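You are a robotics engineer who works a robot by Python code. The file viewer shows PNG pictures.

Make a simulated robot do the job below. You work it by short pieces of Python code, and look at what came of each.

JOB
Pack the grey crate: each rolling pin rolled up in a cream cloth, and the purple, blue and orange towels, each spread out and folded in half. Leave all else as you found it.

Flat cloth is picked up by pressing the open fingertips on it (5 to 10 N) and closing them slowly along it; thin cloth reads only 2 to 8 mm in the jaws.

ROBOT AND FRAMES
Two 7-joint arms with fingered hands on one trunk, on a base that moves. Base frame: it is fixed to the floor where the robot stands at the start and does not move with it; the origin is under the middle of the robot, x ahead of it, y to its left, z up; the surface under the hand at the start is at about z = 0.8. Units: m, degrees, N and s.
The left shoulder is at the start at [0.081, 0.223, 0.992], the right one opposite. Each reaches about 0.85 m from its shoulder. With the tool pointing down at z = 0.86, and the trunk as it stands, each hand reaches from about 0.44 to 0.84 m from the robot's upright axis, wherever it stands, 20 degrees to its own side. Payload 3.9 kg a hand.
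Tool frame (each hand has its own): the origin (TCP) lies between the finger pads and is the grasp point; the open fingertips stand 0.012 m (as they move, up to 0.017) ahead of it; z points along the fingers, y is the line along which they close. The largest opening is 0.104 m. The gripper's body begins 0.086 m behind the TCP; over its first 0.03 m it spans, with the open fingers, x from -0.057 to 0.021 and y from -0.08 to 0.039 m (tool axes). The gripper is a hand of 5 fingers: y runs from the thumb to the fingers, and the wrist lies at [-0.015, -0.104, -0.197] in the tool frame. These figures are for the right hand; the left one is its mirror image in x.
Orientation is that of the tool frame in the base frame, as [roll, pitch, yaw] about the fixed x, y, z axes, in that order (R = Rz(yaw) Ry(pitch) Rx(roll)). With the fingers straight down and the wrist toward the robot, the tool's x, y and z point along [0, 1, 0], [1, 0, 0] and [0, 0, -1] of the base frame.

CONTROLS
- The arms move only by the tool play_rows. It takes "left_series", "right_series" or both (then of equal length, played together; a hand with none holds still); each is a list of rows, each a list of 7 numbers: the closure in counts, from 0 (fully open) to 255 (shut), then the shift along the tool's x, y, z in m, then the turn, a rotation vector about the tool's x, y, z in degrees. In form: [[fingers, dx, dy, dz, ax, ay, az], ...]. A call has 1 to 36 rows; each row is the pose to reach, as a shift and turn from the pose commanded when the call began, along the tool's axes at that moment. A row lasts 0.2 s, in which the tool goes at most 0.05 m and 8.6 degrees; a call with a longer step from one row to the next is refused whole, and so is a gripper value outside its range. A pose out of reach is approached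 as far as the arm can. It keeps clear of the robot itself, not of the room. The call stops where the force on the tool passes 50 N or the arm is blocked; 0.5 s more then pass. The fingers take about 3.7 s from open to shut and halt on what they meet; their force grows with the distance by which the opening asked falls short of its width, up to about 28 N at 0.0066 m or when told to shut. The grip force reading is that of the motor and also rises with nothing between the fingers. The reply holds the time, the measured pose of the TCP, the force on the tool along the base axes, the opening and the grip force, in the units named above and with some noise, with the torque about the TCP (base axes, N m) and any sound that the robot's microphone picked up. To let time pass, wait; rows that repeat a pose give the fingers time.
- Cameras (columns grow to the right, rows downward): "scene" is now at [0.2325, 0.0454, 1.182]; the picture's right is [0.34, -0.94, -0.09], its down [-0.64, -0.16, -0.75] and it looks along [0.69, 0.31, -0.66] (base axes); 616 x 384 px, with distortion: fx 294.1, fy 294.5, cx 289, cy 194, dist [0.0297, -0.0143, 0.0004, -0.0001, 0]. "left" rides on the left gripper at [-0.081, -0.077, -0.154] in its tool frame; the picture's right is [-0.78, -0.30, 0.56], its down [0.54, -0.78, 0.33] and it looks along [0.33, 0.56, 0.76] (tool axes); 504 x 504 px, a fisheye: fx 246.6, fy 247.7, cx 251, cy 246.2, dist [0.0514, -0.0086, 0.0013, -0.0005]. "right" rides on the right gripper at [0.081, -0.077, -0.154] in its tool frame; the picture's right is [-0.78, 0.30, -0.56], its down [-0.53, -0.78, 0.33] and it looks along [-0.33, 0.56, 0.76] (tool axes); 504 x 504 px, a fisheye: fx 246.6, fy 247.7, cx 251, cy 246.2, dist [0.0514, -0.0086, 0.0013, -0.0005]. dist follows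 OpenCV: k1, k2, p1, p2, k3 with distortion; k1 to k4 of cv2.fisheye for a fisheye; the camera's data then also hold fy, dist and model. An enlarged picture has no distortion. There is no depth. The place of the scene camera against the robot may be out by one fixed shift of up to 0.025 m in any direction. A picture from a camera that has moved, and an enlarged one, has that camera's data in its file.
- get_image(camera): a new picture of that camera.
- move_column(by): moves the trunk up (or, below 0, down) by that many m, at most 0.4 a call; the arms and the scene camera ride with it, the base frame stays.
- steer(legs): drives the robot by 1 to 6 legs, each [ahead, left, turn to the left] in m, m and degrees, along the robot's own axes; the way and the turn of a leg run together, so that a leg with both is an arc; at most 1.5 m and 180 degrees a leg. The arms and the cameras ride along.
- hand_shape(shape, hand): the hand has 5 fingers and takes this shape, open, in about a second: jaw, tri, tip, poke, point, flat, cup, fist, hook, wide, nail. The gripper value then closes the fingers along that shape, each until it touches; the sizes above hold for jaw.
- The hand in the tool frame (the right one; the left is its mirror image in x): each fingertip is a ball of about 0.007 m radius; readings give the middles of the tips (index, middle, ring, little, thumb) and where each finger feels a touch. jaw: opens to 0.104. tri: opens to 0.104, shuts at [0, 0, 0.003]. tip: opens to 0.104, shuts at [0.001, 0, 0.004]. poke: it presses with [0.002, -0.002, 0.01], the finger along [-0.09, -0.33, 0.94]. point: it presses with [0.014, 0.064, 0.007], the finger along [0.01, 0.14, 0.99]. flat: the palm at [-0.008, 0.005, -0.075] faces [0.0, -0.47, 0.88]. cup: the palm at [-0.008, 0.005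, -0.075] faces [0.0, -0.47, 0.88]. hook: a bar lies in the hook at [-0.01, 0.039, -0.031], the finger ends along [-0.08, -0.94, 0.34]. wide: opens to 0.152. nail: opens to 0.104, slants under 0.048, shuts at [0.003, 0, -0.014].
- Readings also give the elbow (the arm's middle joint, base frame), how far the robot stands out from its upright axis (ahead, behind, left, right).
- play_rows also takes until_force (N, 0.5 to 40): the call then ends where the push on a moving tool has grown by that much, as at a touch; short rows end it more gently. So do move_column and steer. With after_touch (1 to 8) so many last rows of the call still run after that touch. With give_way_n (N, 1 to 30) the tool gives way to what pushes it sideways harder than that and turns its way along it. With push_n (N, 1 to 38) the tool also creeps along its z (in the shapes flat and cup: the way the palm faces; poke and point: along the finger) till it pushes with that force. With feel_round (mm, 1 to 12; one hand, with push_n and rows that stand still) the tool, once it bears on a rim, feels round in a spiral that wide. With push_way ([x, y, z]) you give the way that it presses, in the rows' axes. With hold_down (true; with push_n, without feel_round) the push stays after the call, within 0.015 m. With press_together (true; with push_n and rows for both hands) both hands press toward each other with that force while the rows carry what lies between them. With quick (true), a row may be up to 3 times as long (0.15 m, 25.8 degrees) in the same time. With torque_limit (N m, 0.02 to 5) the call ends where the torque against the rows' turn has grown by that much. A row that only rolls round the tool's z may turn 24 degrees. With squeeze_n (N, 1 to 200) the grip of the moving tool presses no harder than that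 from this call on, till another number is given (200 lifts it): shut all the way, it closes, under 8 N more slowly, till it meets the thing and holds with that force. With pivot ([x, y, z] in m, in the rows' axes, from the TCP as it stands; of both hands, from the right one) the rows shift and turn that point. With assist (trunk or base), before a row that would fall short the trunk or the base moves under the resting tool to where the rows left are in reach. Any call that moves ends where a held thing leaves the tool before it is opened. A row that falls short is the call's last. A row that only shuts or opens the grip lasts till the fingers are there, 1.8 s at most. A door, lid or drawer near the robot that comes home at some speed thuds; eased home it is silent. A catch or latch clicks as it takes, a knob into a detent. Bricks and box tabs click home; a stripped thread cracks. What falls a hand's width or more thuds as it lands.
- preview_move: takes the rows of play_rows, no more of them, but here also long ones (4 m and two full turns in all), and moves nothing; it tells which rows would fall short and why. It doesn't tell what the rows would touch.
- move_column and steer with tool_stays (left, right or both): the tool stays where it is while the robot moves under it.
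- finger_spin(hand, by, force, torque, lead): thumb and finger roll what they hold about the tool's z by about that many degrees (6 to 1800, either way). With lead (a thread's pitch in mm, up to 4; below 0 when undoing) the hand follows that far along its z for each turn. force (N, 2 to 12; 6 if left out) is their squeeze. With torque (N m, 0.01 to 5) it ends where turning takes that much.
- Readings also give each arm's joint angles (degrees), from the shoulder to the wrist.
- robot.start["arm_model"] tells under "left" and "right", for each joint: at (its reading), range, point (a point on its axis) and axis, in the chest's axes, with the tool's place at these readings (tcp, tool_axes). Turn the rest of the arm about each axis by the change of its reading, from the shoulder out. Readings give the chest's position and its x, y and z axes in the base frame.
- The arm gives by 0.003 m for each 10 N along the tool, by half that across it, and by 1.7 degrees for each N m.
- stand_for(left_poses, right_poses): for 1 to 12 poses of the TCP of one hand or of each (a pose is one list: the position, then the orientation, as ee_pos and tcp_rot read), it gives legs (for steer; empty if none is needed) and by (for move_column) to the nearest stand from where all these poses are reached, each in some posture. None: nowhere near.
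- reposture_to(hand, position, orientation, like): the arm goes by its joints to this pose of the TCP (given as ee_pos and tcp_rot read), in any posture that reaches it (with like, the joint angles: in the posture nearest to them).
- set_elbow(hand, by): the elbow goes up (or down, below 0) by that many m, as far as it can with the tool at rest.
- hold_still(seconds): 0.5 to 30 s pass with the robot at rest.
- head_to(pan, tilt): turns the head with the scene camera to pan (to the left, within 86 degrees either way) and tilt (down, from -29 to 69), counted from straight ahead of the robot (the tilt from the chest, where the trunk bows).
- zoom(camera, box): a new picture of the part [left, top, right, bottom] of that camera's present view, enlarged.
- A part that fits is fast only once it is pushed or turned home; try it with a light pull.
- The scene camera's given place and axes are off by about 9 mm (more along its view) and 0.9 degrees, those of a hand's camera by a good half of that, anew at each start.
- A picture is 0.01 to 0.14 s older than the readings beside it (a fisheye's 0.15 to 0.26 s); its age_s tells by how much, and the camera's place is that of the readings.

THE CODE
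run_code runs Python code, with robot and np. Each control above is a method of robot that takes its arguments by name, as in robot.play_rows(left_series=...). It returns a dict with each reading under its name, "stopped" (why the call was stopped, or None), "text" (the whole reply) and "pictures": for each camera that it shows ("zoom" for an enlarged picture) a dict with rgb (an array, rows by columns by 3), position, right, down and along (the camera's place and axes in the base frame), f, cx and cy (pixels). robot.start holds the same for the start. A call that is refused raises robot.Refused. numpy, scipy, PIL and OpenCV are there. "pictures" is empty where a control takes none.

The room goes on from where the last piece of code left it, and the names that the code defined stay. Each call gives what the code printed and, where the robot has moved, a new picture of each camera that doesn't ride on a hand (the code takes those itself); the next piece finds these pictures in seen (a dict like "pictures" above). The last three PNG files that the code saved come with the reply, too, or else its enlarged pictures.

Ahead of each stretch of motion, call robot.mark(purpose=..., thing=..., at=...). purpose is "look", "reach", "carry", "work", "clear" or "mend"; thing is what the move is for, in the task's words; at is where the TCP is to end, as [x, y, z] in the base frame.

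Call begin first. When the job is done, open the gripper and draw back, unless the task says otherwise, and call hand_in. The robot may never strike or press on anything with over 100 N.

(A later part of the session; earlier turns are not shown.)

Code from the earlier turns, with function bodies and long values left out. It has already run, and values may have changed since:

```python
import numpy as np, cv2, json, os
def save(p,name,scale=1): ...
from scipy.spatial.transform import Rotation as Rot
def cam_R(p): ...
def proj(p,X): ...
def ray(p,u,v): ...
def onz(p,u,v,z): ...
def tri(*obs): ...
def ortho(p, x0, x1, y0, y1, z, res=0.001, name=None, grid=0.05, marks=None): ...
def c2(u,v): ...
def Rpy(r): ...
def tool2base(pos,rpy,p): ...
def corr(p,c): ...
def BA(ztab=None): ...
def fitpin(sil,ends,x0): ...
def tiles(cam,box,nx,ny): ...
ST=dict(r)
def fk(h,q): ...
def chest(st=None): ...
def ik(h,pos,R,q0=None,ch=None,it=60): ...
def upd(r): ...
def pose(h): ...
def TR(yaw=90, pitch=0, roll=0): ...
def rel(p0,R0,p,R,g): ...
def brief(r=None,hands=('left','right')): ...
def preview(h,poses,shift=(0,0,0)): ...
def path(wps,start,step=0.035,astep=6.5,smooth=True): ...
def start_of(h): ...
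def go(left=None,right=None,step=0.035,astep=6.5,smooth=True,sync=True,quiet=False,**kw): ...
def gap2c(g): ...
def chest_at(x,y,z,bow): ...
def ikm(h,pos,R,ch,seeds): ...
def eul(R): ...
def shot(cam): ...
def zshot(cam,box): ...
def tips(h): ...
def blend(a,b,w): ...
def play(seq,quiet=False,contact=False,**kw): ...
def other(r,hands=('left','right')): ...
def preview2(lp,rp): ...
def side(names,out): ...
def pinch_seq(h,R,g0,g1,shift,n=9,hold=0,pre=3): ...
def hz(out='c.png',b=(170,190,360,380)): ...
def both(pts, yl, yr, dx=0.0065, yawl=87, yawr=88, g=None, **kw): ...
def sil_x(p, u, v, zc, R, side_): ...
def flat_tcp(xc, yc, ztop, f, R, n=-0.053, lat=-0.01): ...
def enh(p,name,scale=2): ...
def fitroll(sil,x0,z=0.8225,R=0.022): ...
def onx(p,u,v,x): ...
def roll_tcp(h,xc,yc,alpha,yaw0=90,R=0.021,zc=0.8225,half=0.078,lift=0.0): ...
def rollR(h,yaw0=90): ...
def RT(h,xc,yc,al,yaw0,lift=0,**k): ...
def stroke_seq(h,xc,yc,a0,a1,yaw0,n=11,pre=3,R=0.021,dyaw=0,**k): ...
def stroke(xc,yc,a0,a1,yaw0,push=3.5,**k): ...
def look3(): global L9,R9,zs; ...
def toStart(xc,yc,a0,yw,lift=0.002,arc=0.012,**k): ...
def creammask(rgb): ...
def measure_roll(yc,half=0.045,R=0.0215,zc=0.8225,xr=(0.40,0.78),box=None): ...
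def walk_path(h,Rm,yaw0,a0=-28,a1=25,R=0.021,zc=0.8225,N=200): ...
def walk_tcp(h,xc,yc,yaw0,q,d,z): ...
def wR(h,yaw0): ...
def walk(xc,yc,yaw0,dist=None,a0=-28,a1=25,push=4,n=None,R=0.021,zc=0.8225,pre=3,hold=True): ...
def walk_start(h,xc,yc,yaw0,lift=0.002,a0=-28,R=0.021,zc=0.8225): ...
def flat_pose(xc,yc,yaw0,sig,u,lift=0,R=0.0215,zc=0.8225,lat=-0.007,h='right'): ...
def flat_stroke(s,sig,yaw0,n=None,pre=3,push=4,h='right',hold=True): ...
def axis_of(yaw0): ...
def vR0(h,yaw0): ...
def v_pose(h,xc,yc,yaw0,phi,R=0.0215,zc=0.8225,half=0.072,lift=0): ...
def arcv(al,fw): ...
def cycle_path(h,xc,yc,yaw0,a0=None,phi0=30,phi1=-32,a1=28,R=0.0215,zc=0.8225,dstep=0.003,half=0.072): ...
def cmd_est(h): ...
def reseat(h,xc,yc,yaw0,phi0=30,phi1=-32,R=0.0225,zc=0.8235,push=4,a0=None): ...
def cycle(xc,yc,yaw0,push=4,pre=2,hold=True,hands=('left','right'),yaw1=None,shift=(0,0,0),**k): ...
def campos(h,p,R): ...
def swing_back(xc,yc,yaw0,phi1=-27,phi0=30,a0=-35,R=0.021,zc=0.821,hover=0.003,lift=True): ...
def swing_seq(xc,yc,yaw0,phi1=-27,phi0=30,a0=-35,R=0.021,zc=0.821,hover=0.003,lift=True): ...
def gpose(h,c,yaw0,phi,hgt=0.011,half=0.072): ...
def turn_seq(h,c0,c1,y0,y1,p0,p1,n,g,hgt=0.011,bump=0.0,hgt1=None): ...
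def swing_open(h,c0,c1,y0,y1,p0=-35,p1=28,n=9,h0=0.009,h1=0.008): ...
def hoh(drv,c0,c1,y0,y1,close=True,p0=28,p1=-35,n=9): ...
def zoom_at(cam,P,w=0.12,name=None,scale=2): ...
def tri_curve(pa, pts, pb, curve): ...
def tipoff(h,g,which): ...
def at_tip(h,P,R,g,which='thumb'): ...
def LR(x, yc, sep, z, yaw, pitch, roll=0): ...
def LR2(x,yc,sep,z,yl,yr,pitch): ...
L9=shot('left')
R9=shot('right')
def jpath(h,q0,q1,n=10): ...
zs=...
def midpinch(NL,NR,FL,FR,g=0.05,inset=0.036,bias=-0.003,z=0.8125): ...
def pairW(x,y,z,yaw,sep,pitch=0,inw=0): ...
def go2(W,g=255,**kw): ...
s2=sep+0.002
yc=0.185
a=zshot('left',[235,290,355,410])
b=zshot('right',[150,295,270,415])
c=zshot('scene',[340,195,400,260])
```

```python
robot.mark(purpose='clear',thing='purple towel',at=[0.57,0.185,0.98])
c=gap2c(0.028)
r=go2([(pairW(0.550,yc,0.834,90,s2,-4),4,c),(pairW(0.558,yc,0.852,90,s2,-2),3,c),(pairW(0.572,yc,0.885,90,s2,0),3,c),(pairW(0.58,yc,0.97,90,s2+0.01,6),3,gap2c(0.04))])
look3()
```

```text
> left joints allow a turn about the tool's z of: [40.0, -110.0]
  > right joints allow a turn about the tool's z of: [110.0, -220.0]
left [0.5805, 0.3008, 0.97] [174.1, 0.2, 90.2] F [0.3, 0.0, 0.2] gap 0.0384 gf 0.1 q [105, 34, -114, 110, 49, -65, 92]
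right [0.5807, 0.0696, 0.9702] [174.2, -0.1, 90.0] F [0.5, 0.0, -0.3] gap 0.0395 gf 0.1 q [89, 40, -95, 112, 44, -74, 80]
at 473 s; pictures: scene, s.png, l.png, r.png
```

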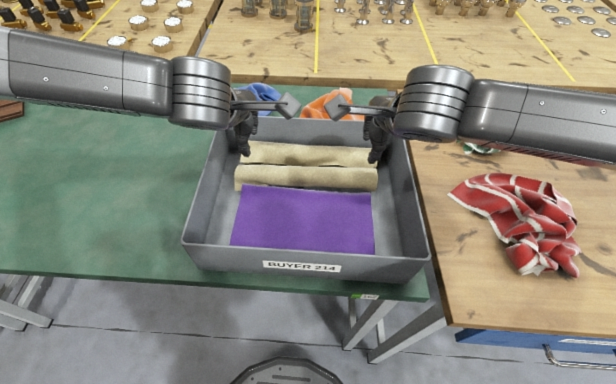

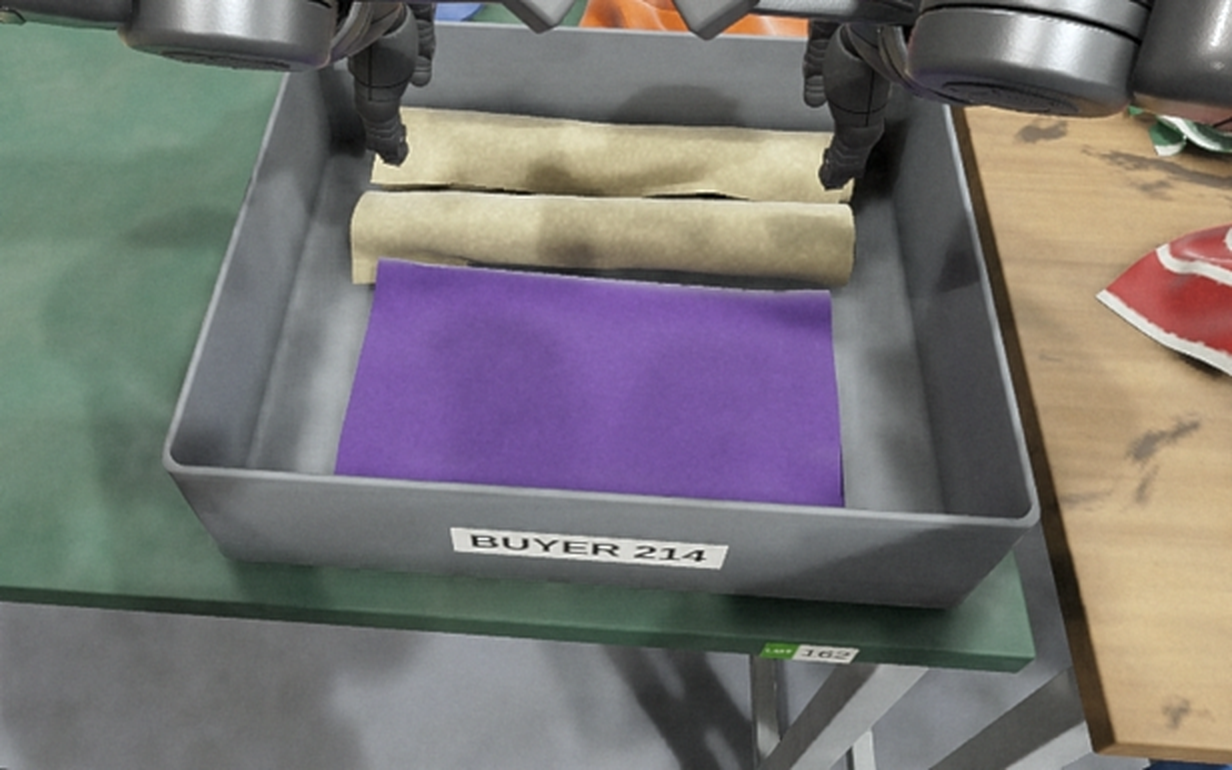

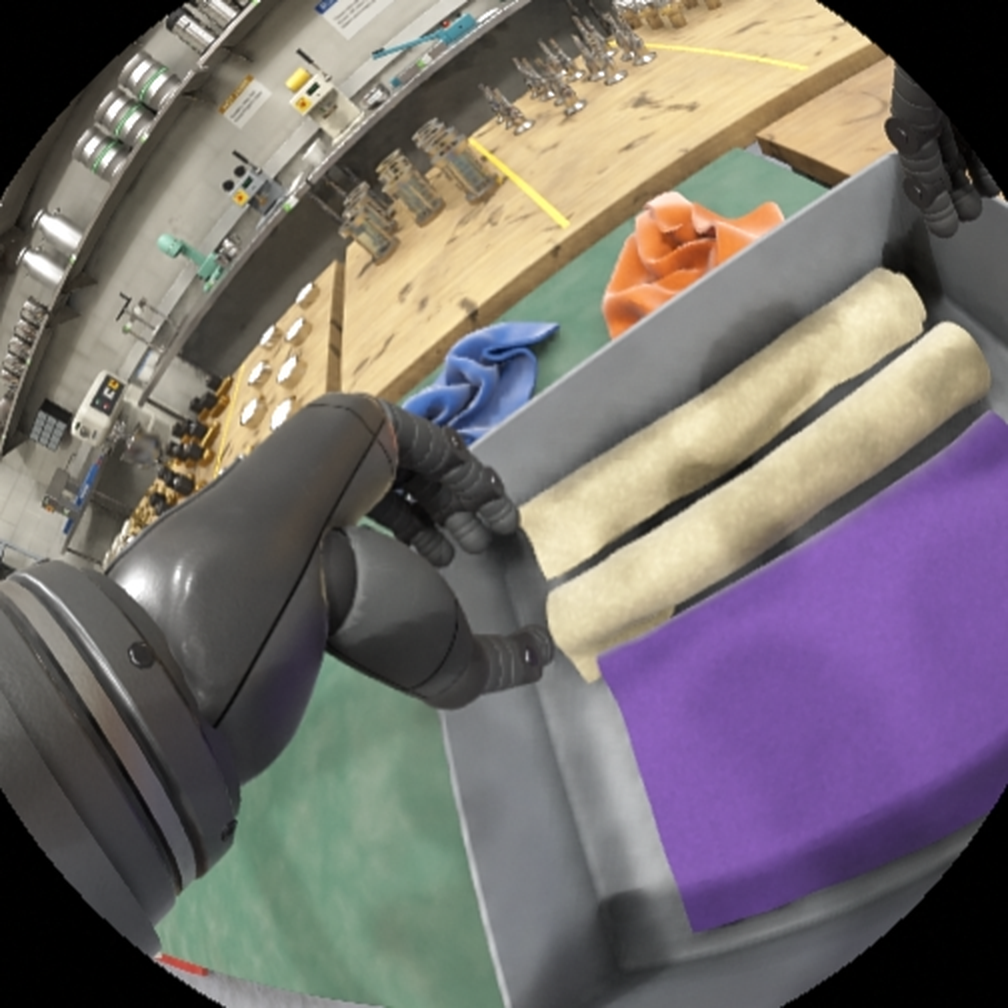

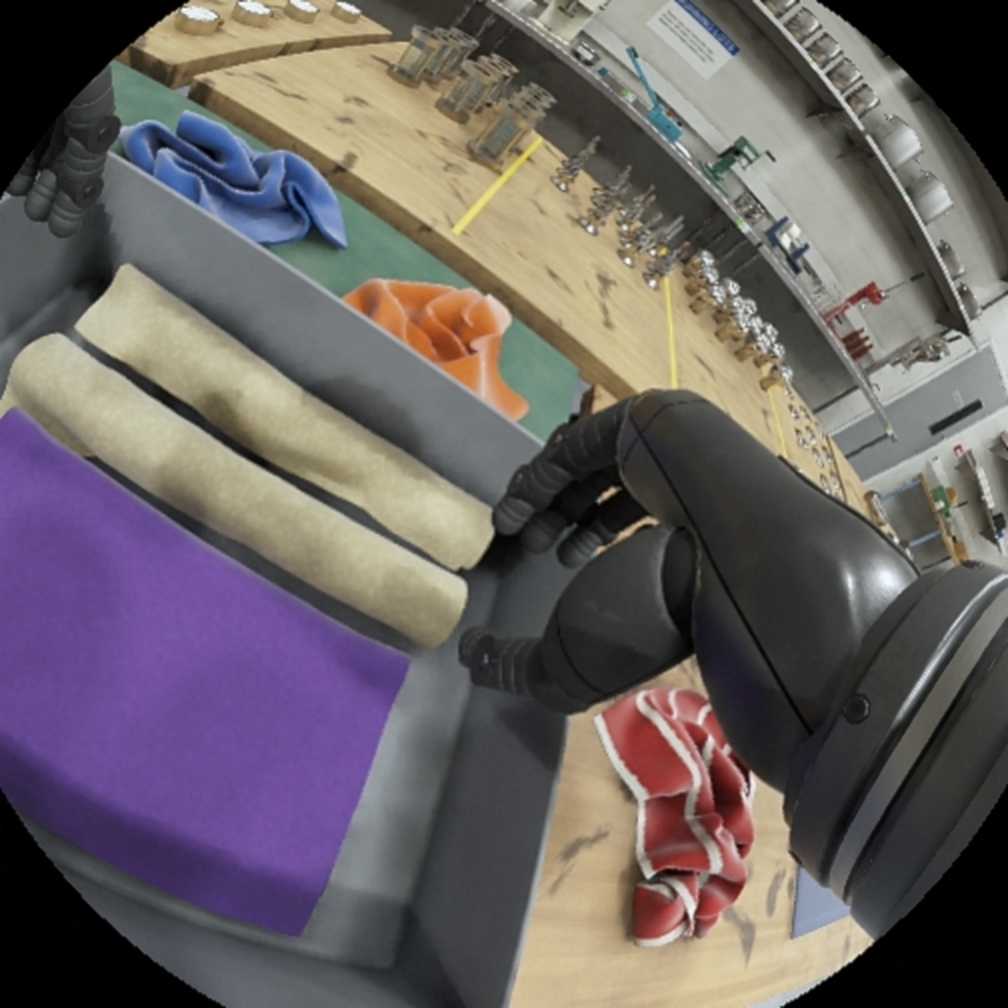

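```python
A1=tri((zs,*c2(379,260)),(L9,*c2(598,658)));A2=tri((zs,*c2(830,291)),(R9,*c2(409,657)));print(A1,A2)
B1=onz(L9,*c2(693,931),0.815);B2=onz(R9,*c2(301,935),0.815);print(B1,B2)
d=zoom_at('right',np.array([0.42,0.06,0.812]),0.05,'d.png')
bl1=zoom_at('right',np.array([0.89,0.38,0.82]),0.16,'e.png');or1=zoom_at('left',np.array([0.88,0.10,0.82]),0.14,'f.png')
```

```text
(array([0.5902, 0.3341, 0.8195]), [0.0001, 0.0001]) (array([0.592 , 0.0354, 0.8137]), [0.0008, 0.0008])
[0.41005134 0.33374017 0.815     ] [0.40614501 0.04455404 0.815     ]
at 473 s; pictures: d.png, e.png, f.png
```

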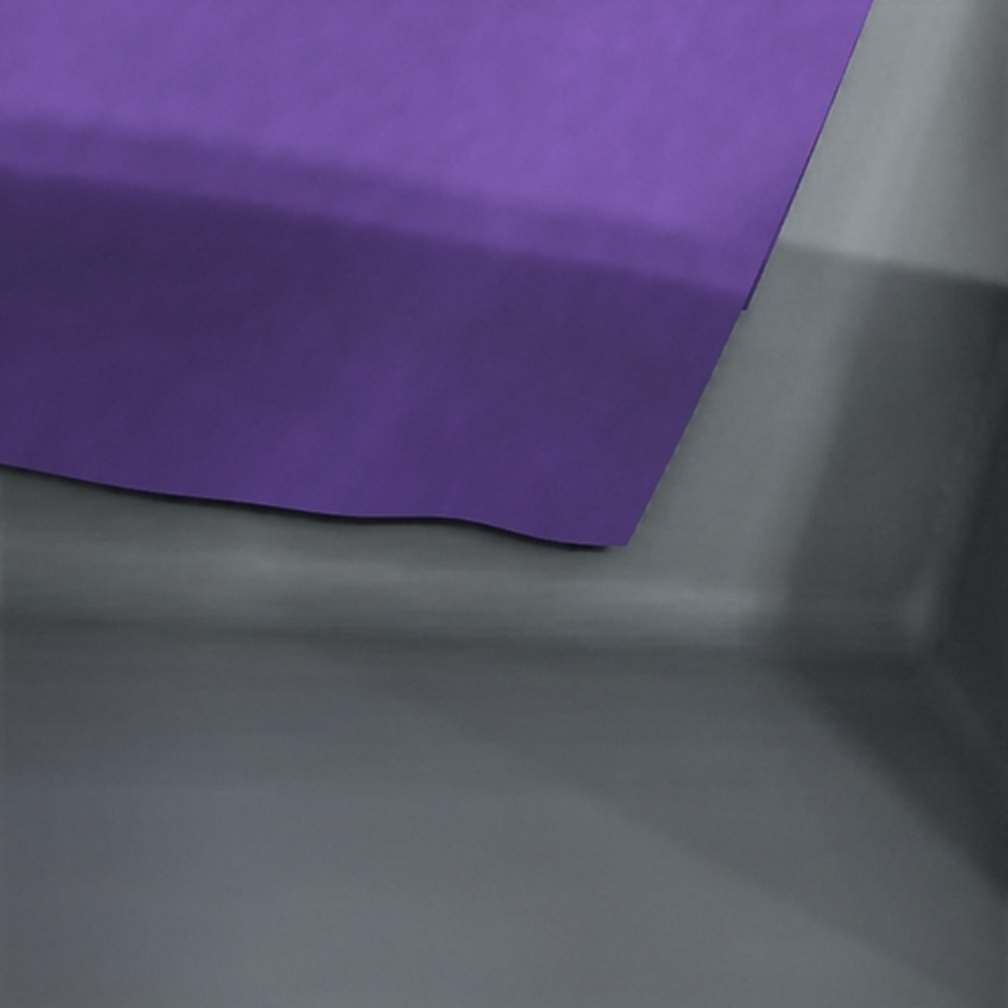

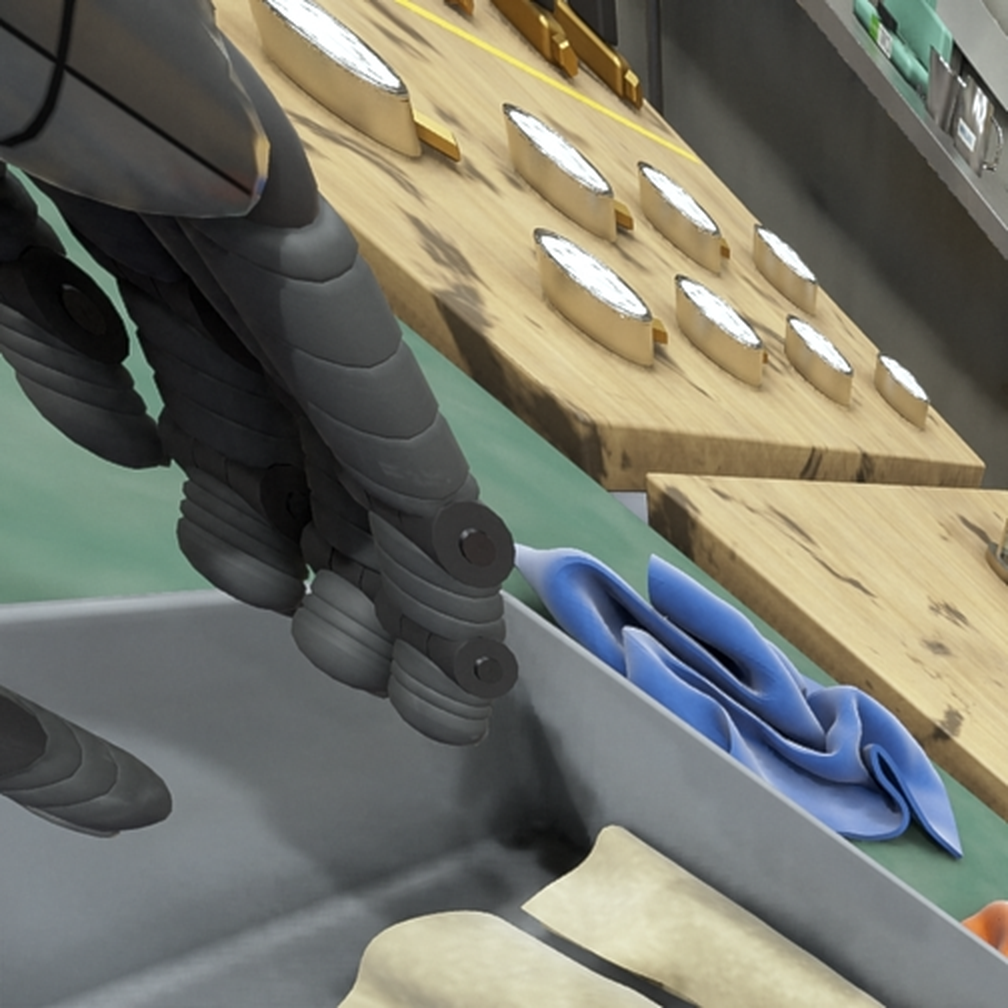

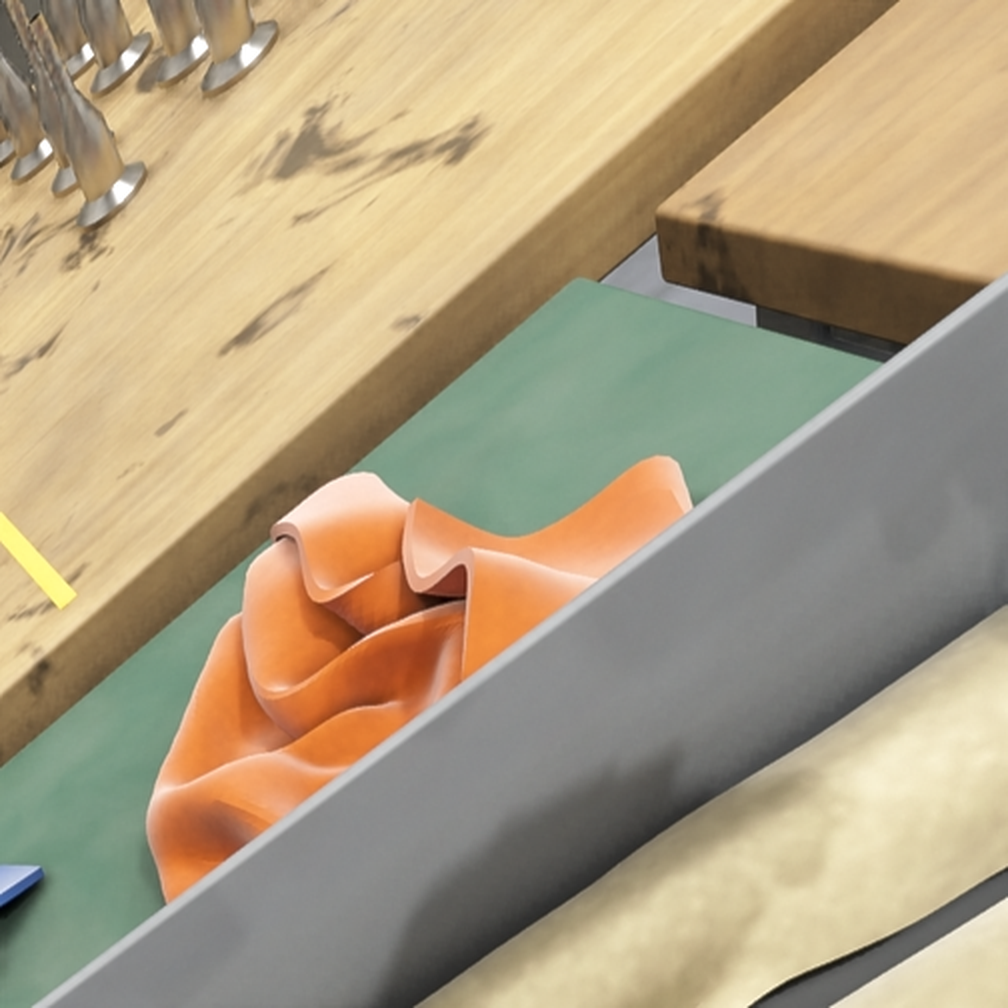

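```python
print(onz(d,*c2(747,309),0.809),onz(d,*c2(628,545),0.812),onz(d,*c2(628,545),0.815))
e=zoom_at('left',np.array([0.43,0.32,0.812]),0.05,'e.png')
f=zoom_at('left',np.array([0.58,0.32,0.815]),0.05,'f.png')
g_=zoom_at('right',np.array([0.58,0.05,0.815]),0.05,'g.png')
```

```text
[0.43121204 0.03759042 0.809     ] [0.40340354 0.04369463 0.812     ] [0.40426942 0.04473723 0.815     ]
at 473 s; pictures: e.png, f.png, g.png
```

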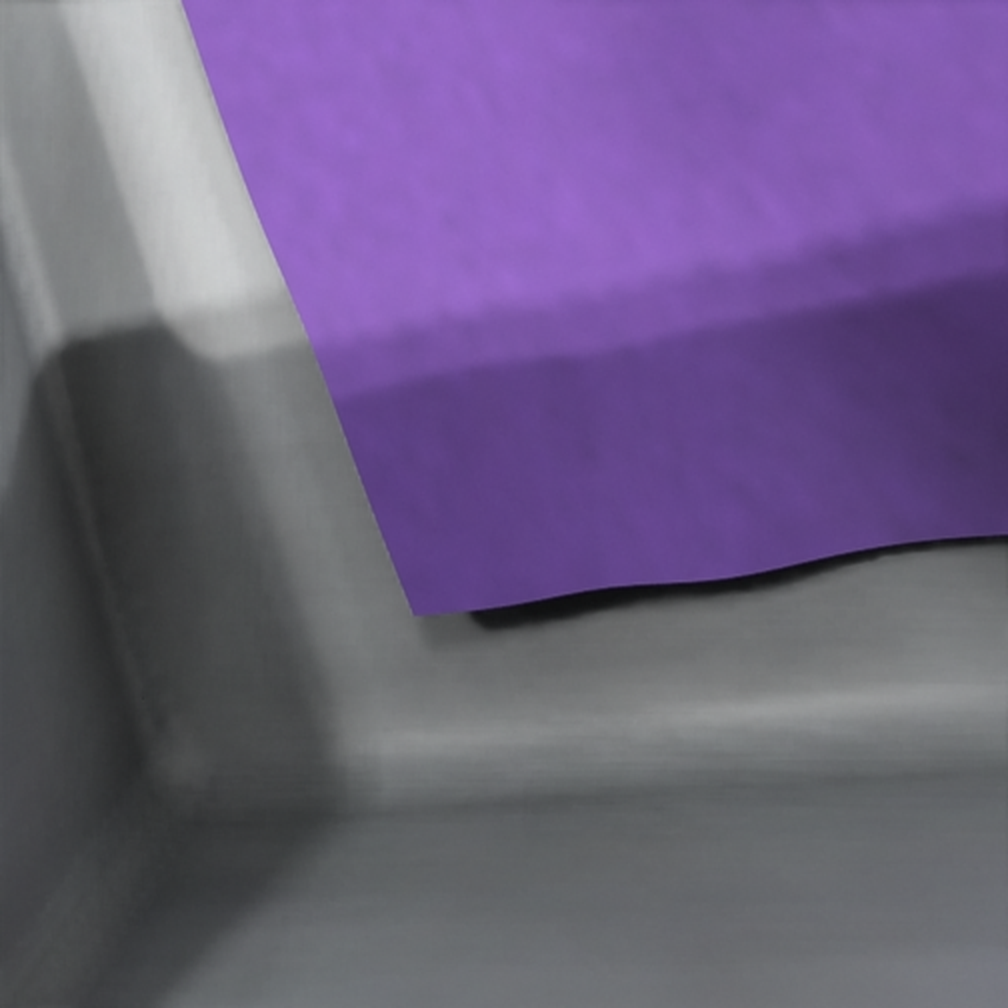

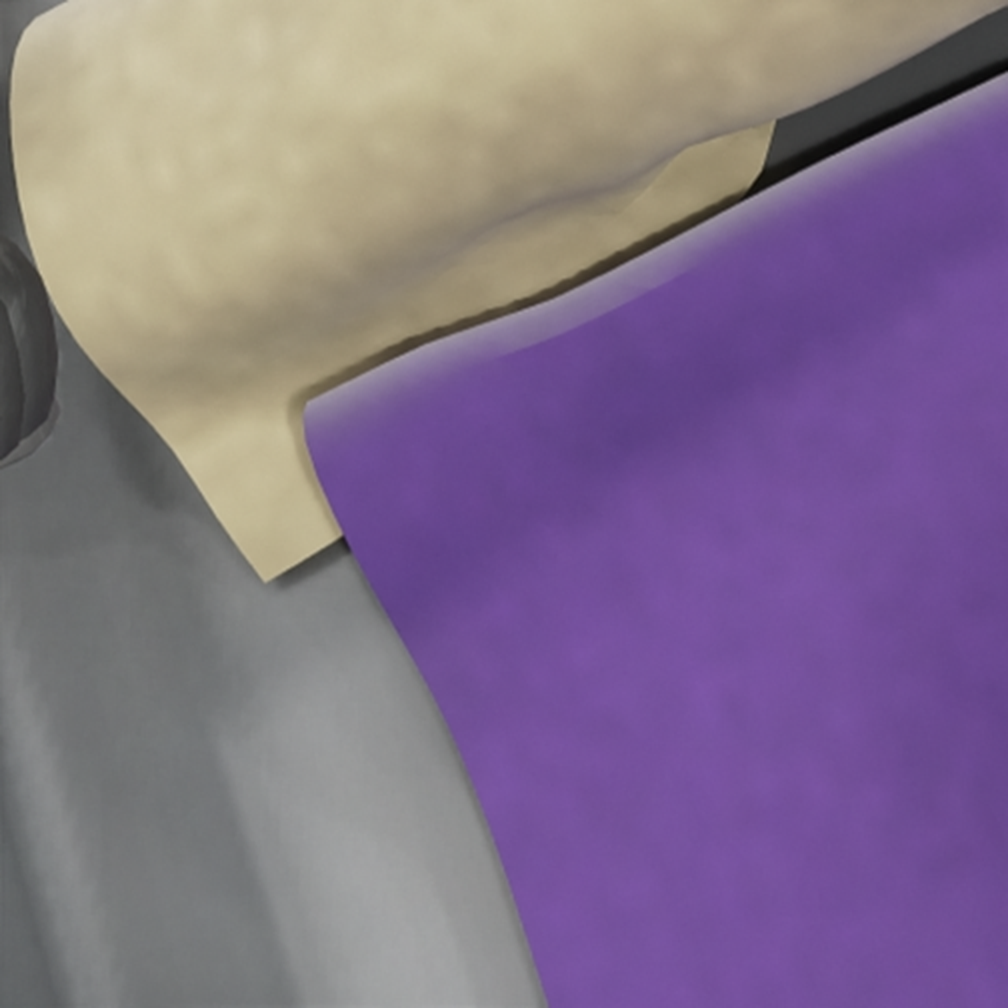

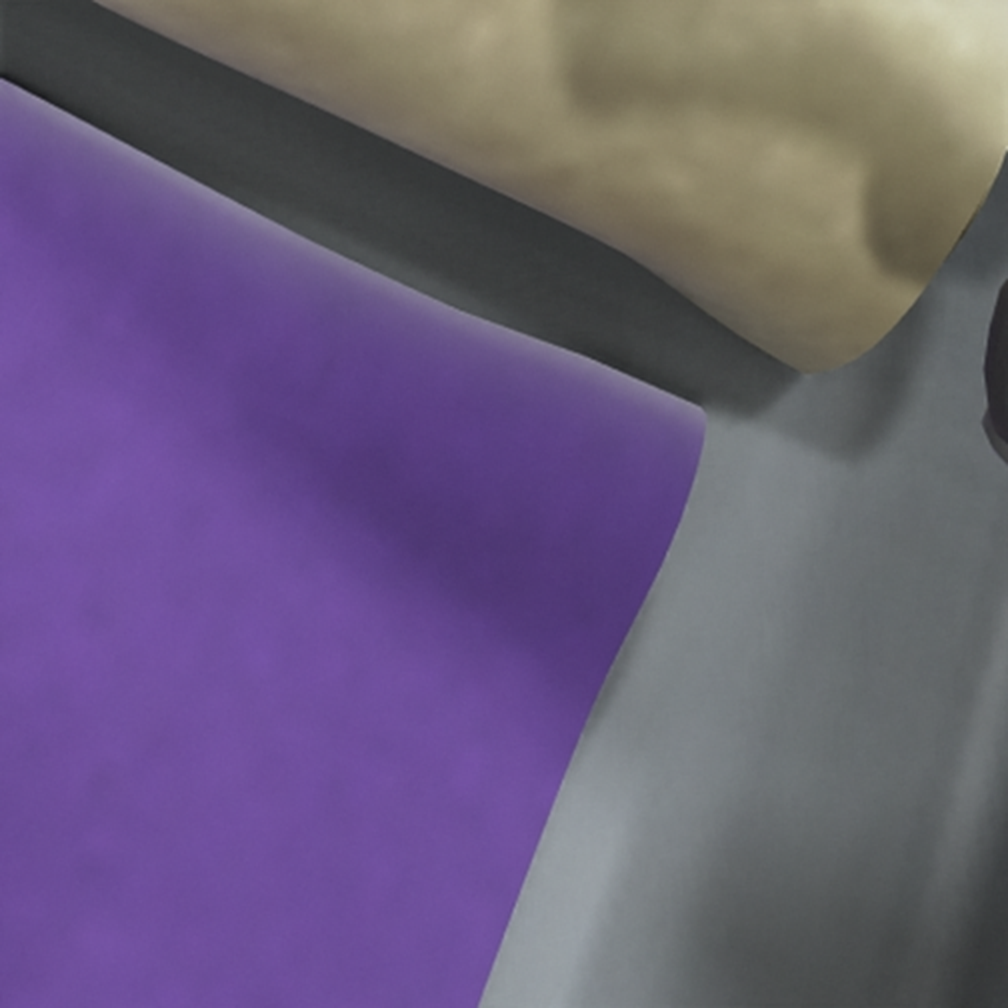

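```python
robot.mark(purpose='reach',thing='blue towel',at=[0.92,0.375,0.82])
r=other(robot.steer(legs=[[0.125,0.187,0]]));brief(r);print(ST['robot x, y, heading'])
bS=zoom_at('scene',np.array([0.88,0.38,0.82]),0.2,'a.png')
L9=shot('left');R9=shot('right');save(L9,'l.png',2);save(R9,'r.png',2)
```

```text
left [0.7041, 0.4882, 0.9698] [174.1, 0.2, 90.2] F [0.6, -0.2, 0.3] gap 0.0384 gf 0.0 q [105, 34, -114, 111, 49, -65, 92]
right [0.7045, 0.2572, 0.9701] [174.0, 0.0, 90.1] F [0.3, -0.2, 0.0] gap 0.0395 gf 0.2 q [89, 40, -95, 112, 43, -74, 80]
[0.1828, 0.3821, 0.3]
at 476 s; pictures: scene, a.png, l.png, r.png
```

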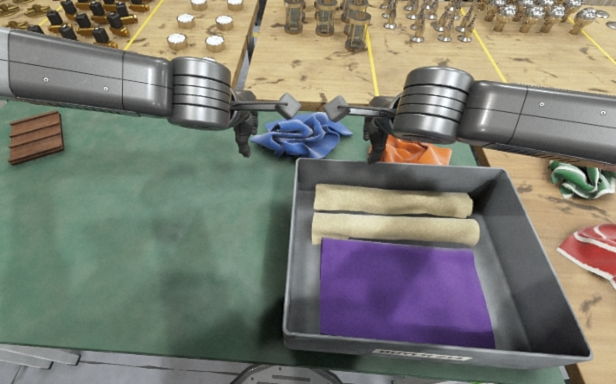

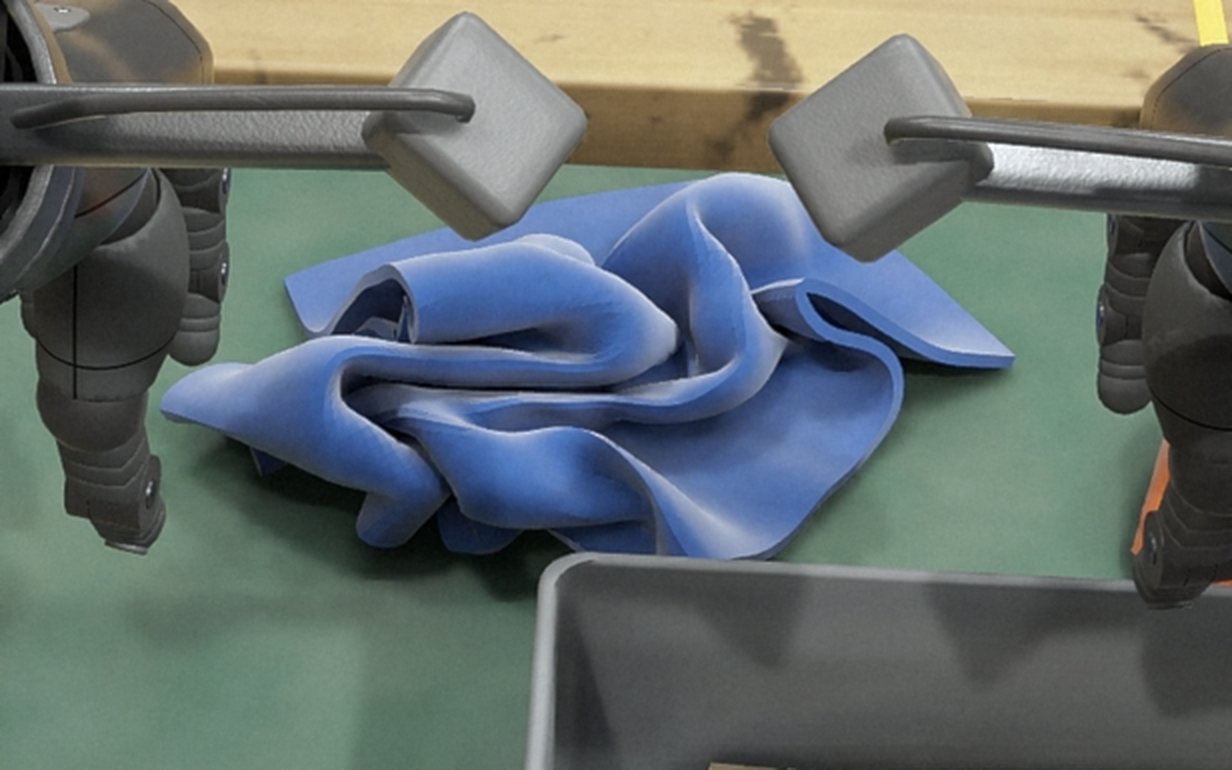

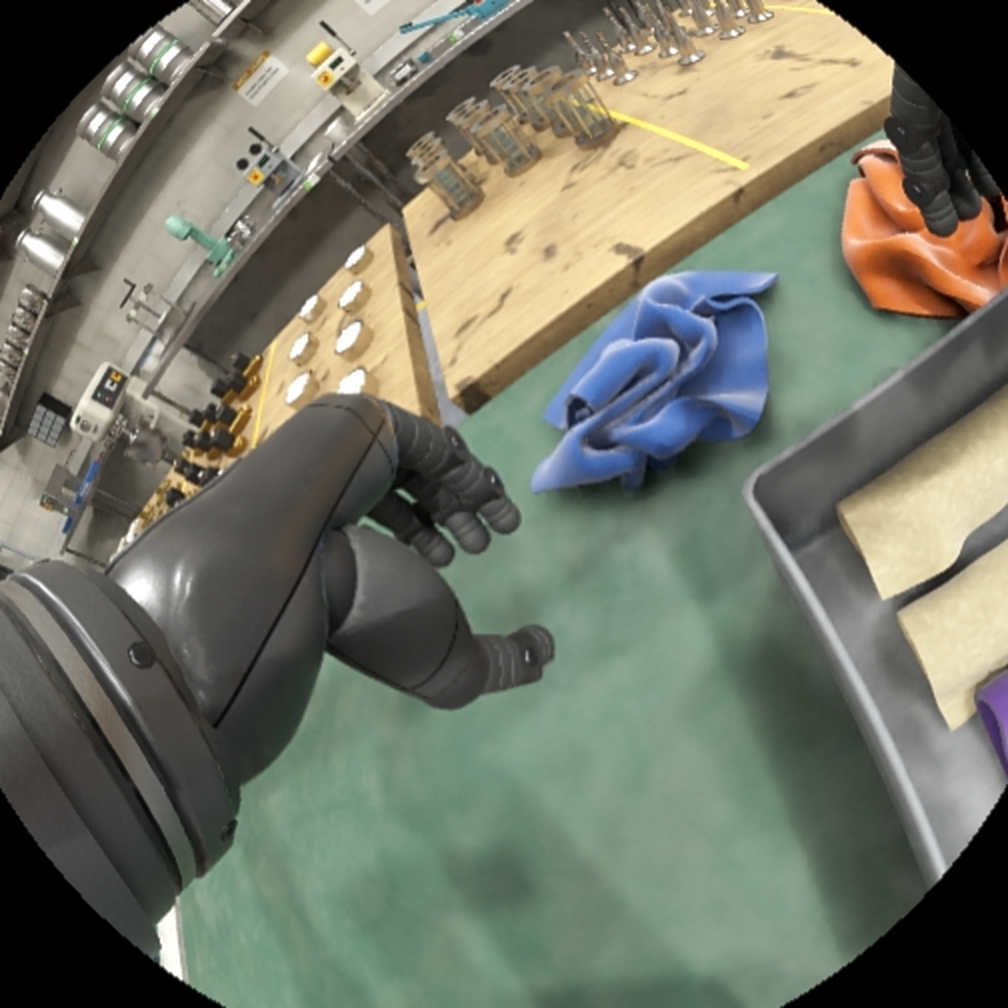

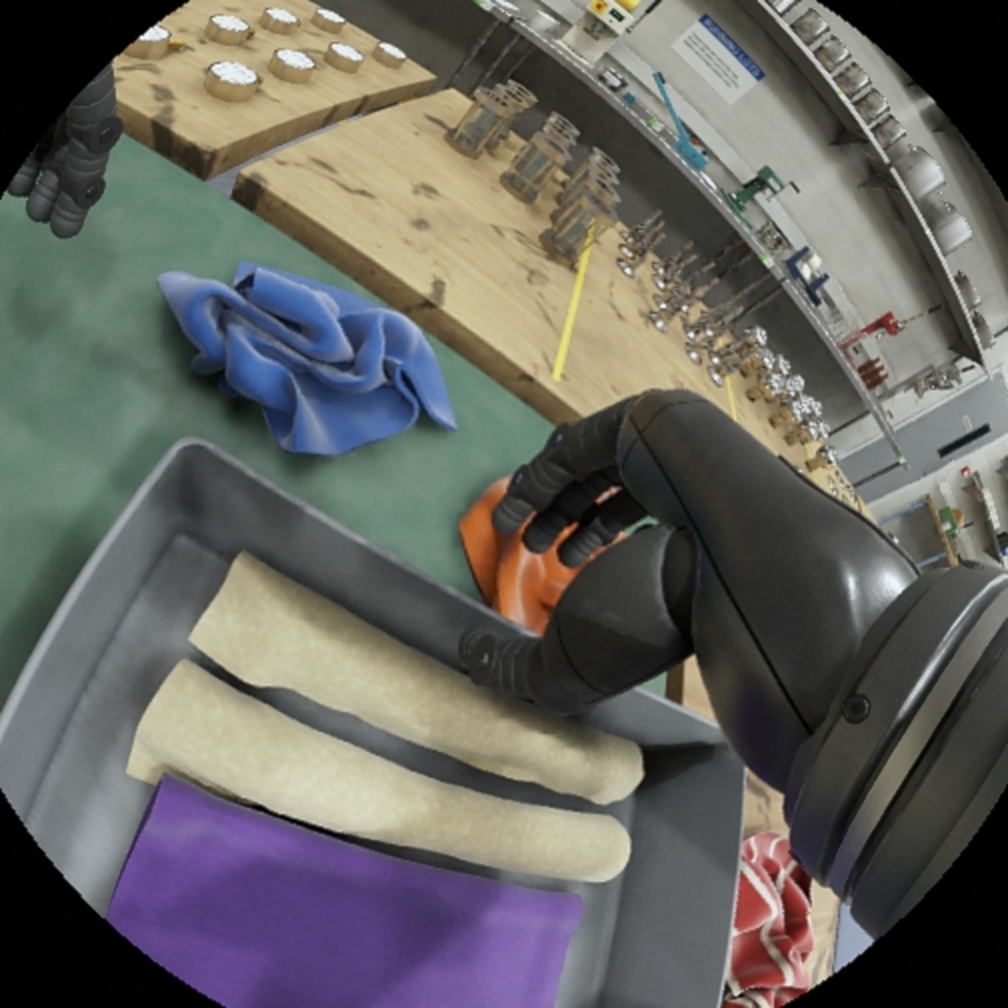

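```python
bL=zoom_at('left',np.array([0.91,0.39,0.82]),0.14,'a.png');bR=zoom_at('right',np.array([0.91,0.38,0.82]),0.15,'b.png')
ortho(bS,0.78,1.04,0.2,0.56,0.804,0.0004,'o.png')
print(onz(bS,*c2(285,280),0.804),onz(bS,*c2(1013,358),0.806),onz(bS,*c2(308,330),0.804),onz(bS,*c2(690,183),0.804),onz(bS,*c2(898,252),0.804))
```

```text
[0.94141299 0.49824298 0.804     ] [0.91987165 0.25270799 0.806     ] [0.91718567 0.48728663 0.804     ] [1.00343792 0.36205489 0.804     ] [0.97230111 0.28939866 0.804     ]
at 476 s; pictures: a.png, b.png, o.png
```

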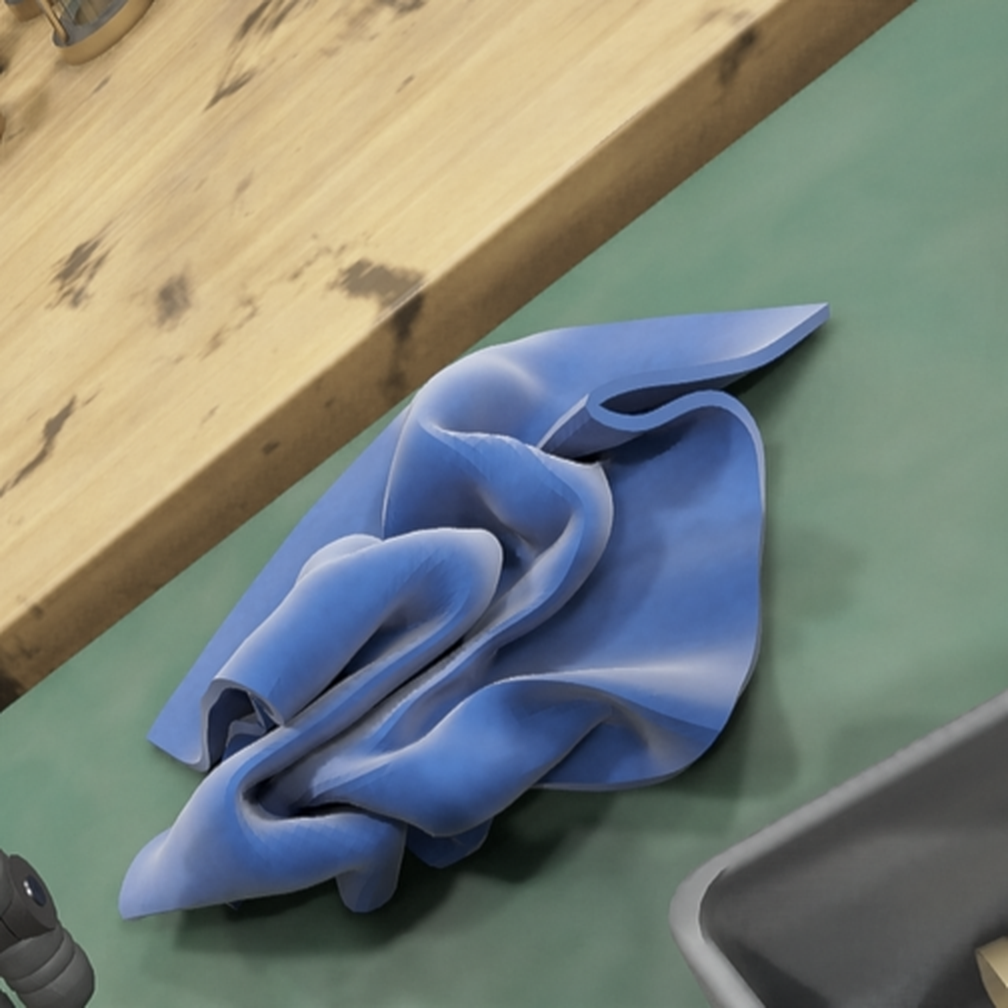

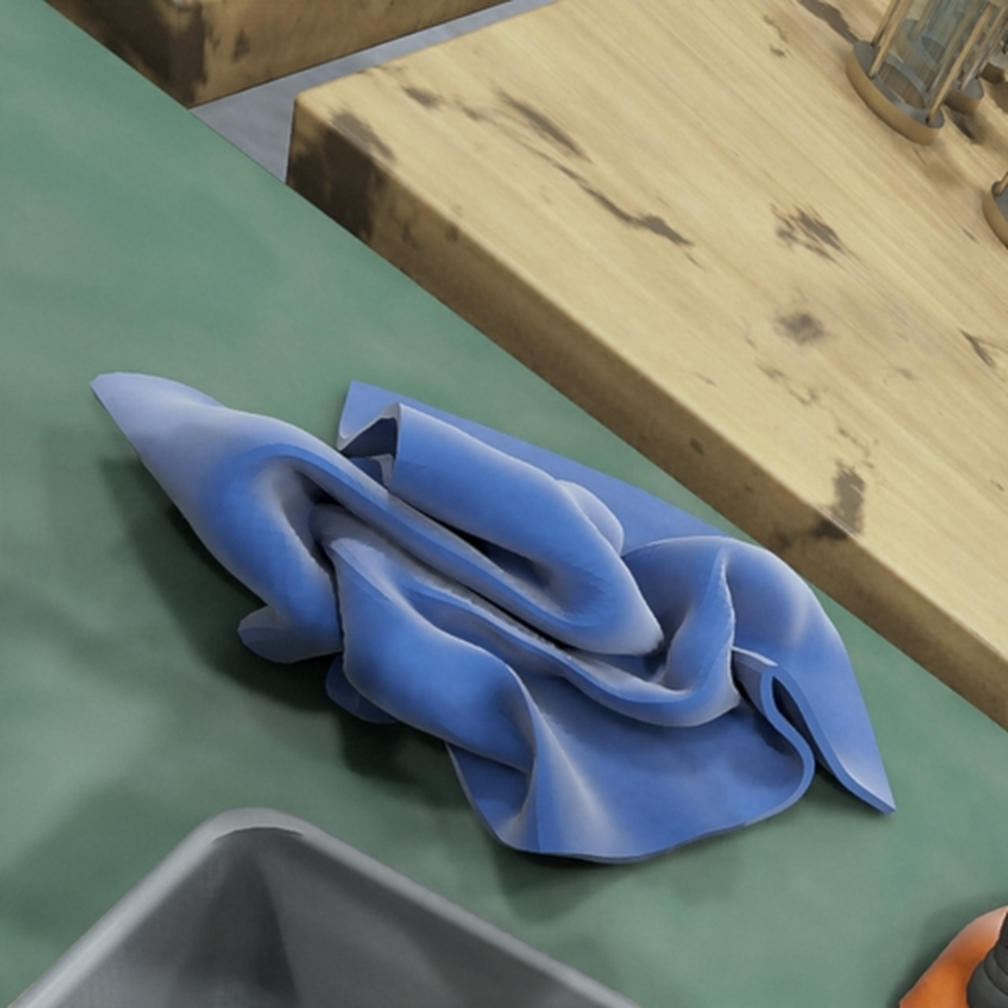

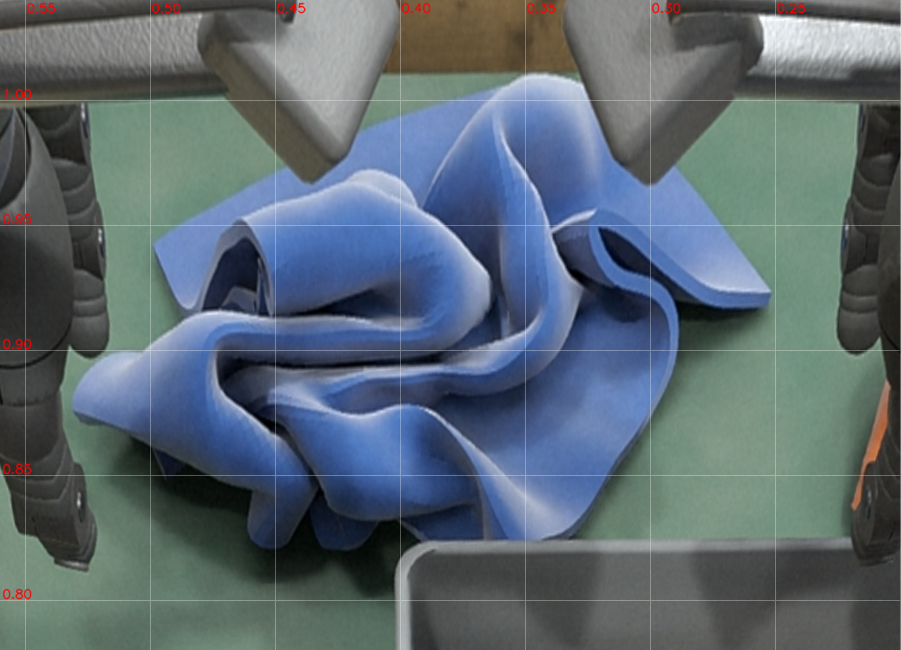

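```python
print('RC',tri((bS,*c2(1013,356)),(bL,*c2(828,304)),(bR,*c2(893,805))))
print('bend',tri((bS,*c2(938,352)),(bL,*c2(762,352)),(bR,*c2(850,770))))
print('hairpin',tri((bS,*c2(802,282)),(bL,*c2(590,397)),(bR,*c2(772,667))))
print('LC',tri((bS,*c2(285,279)),(bL,*c2(148,738)),(bR,*c2(352,381))))
print('Lbend',tri((bS,*c2(310,331)),(bL,*c2(198,766)),(bR,*c2(340,443))))
print('Lloop',tri((bS,*c2(395,264)),(bL,*c2(218,680)),(bR,*c2(400,404))))
print('Lloop2',tri((bS,*c2(416,342)),(bL,*c2(284,724)),(bR,*c2(390,488))))
print('C3',tri((bS,*c2(161,413)),(bL,*c2(121,915)),(bR,*c2(91,386))))
print('hump',tri((bS,*c2(690,205)),(bL,*c2(425,425)),(bR,*c2(724,560))))
try:
    print(tri_curve(bR,[c2(880,755),c2(862,697),c2(842,645),c2(820,600)],bL,[c2(828,303),c2(640,317),c2(540,335),c2(470,355)]))
    print(tri_curve(bR,[c2(450,418),c2(550,458),c2(650,500),c2(715,532)],bS,[c2(285,279),c2(440,228),c2(540,205),c2(690,183)]))
except Exception as e: print(e)
```

```text
RC (array([0.9177, 0.2533, 0.8106]), [0.0013, 0.0005, 0.001])
bend (array([0.9049, 0.2793, 0.8234]), [0.0025, 0.0005, 0.0024])
hairpin (array([0.9015, 0.3259, 0.8502]), [0.0011, 0.001, 0.0004])
LC (array([0.9452, 0.4988, 0.8023]), [0.0009, 0.0003, 0.0009])
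Lbend (array([0.9199, 0.4865, 0.8002]), [0.001, 0.0007, 0.0004])
Lloop (array([0.8772, 0.4521, 0.8695]), [0.0008, 0.0005, 0.0009])
Lloop2 (array([0.8664, 0.4448, 0.849 ]), [0.001, 0.0002, 0.0013])
C3 (array([0.8662, 0.5284, 0.8141]), [0.0018, 0.0014, 0.0006])
hump (array([0.9455, 0.3613, 0.8416]), [0.0013, 0.0015, 0.0013])
[[0.716  0.3794 1.0415]
 [0.7159 0.3803 1.0426]
 [0.7154 0.3812 1.0439]
 [0.7144 0.3819 1.0452]]
[[0.9438 0.5419 0.8462]
 [0.9911 0.5542 0.8109]
 [1.0546 0.5708 0.7632]
 [1.11   0.5851 0.7212]]
at 476 s; pictures: none, as the robot has not moved
```

```python
print(tri_curve(bR,[(880,755),(862,697),(842,645),(820,600)],bL,[(828,303),(640,317),(540,335),(470,355)]).round(3))
print(tri_curve(bL,[(780,307),(700,313),(640,317),(560,330)],bS,[(1013,356),(898,252),(860,225)]).round(3))
print(tri_curve(bL,[(200,660),(250,580),(300,515),(380,440)],bS,[(285,279),(440,228),(540,205),(690,183)]).round(3))
def lst(p,R): return list(np.round(p,4))+list(Rot.from_matrix(R).as_euler('xyz',degrees=True))
for yl,yr,ro in ((25,140,0),(25,140,12),(40,130,10),(60,120,0)):
    print(yl,yr,ro,robot.stand_for(left_poses=[lst([0.945,0.465,0.815],TR(yl,0,-ro))],right_poses=[lst([0.93,0.275,0.815],TR(yr,0,ro))])['text'])
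print(TR(25,0,-12)[:,2],TR(140,0,12)[:,2])
```

```text
[[0.942 0.267 0.808]
 [0.961 0.286 0.812]
 [0.99  0.303 0.805]
 [1.018 0.321 0.796]]
[[0.913 0.268 0.826]
 [0.93  0.282 0.827]
 [0.942 0.293 0.829]
 [0.99  0.302 0.803]]
[[0.983 0.47  0.785]
 [1.125 0.446 0.683]
 [1.304 0.406 0.553]
 [1.038 0.365 0.776]]
25 140 0 legs: None
by: None
25 140 12 legs: None
by: None
40 130 10 legs: None
by: None
60 120 0 legs: [[0.15, 0.075, 0.0], [0.0, 0.0, -15.0]]
by: 0.0
[-0.18843198 -0.08786728 -0.9781476 ] [-0.1592696   0.13364306 -0.9781476 ]
at 476 s; pictures: scene
```

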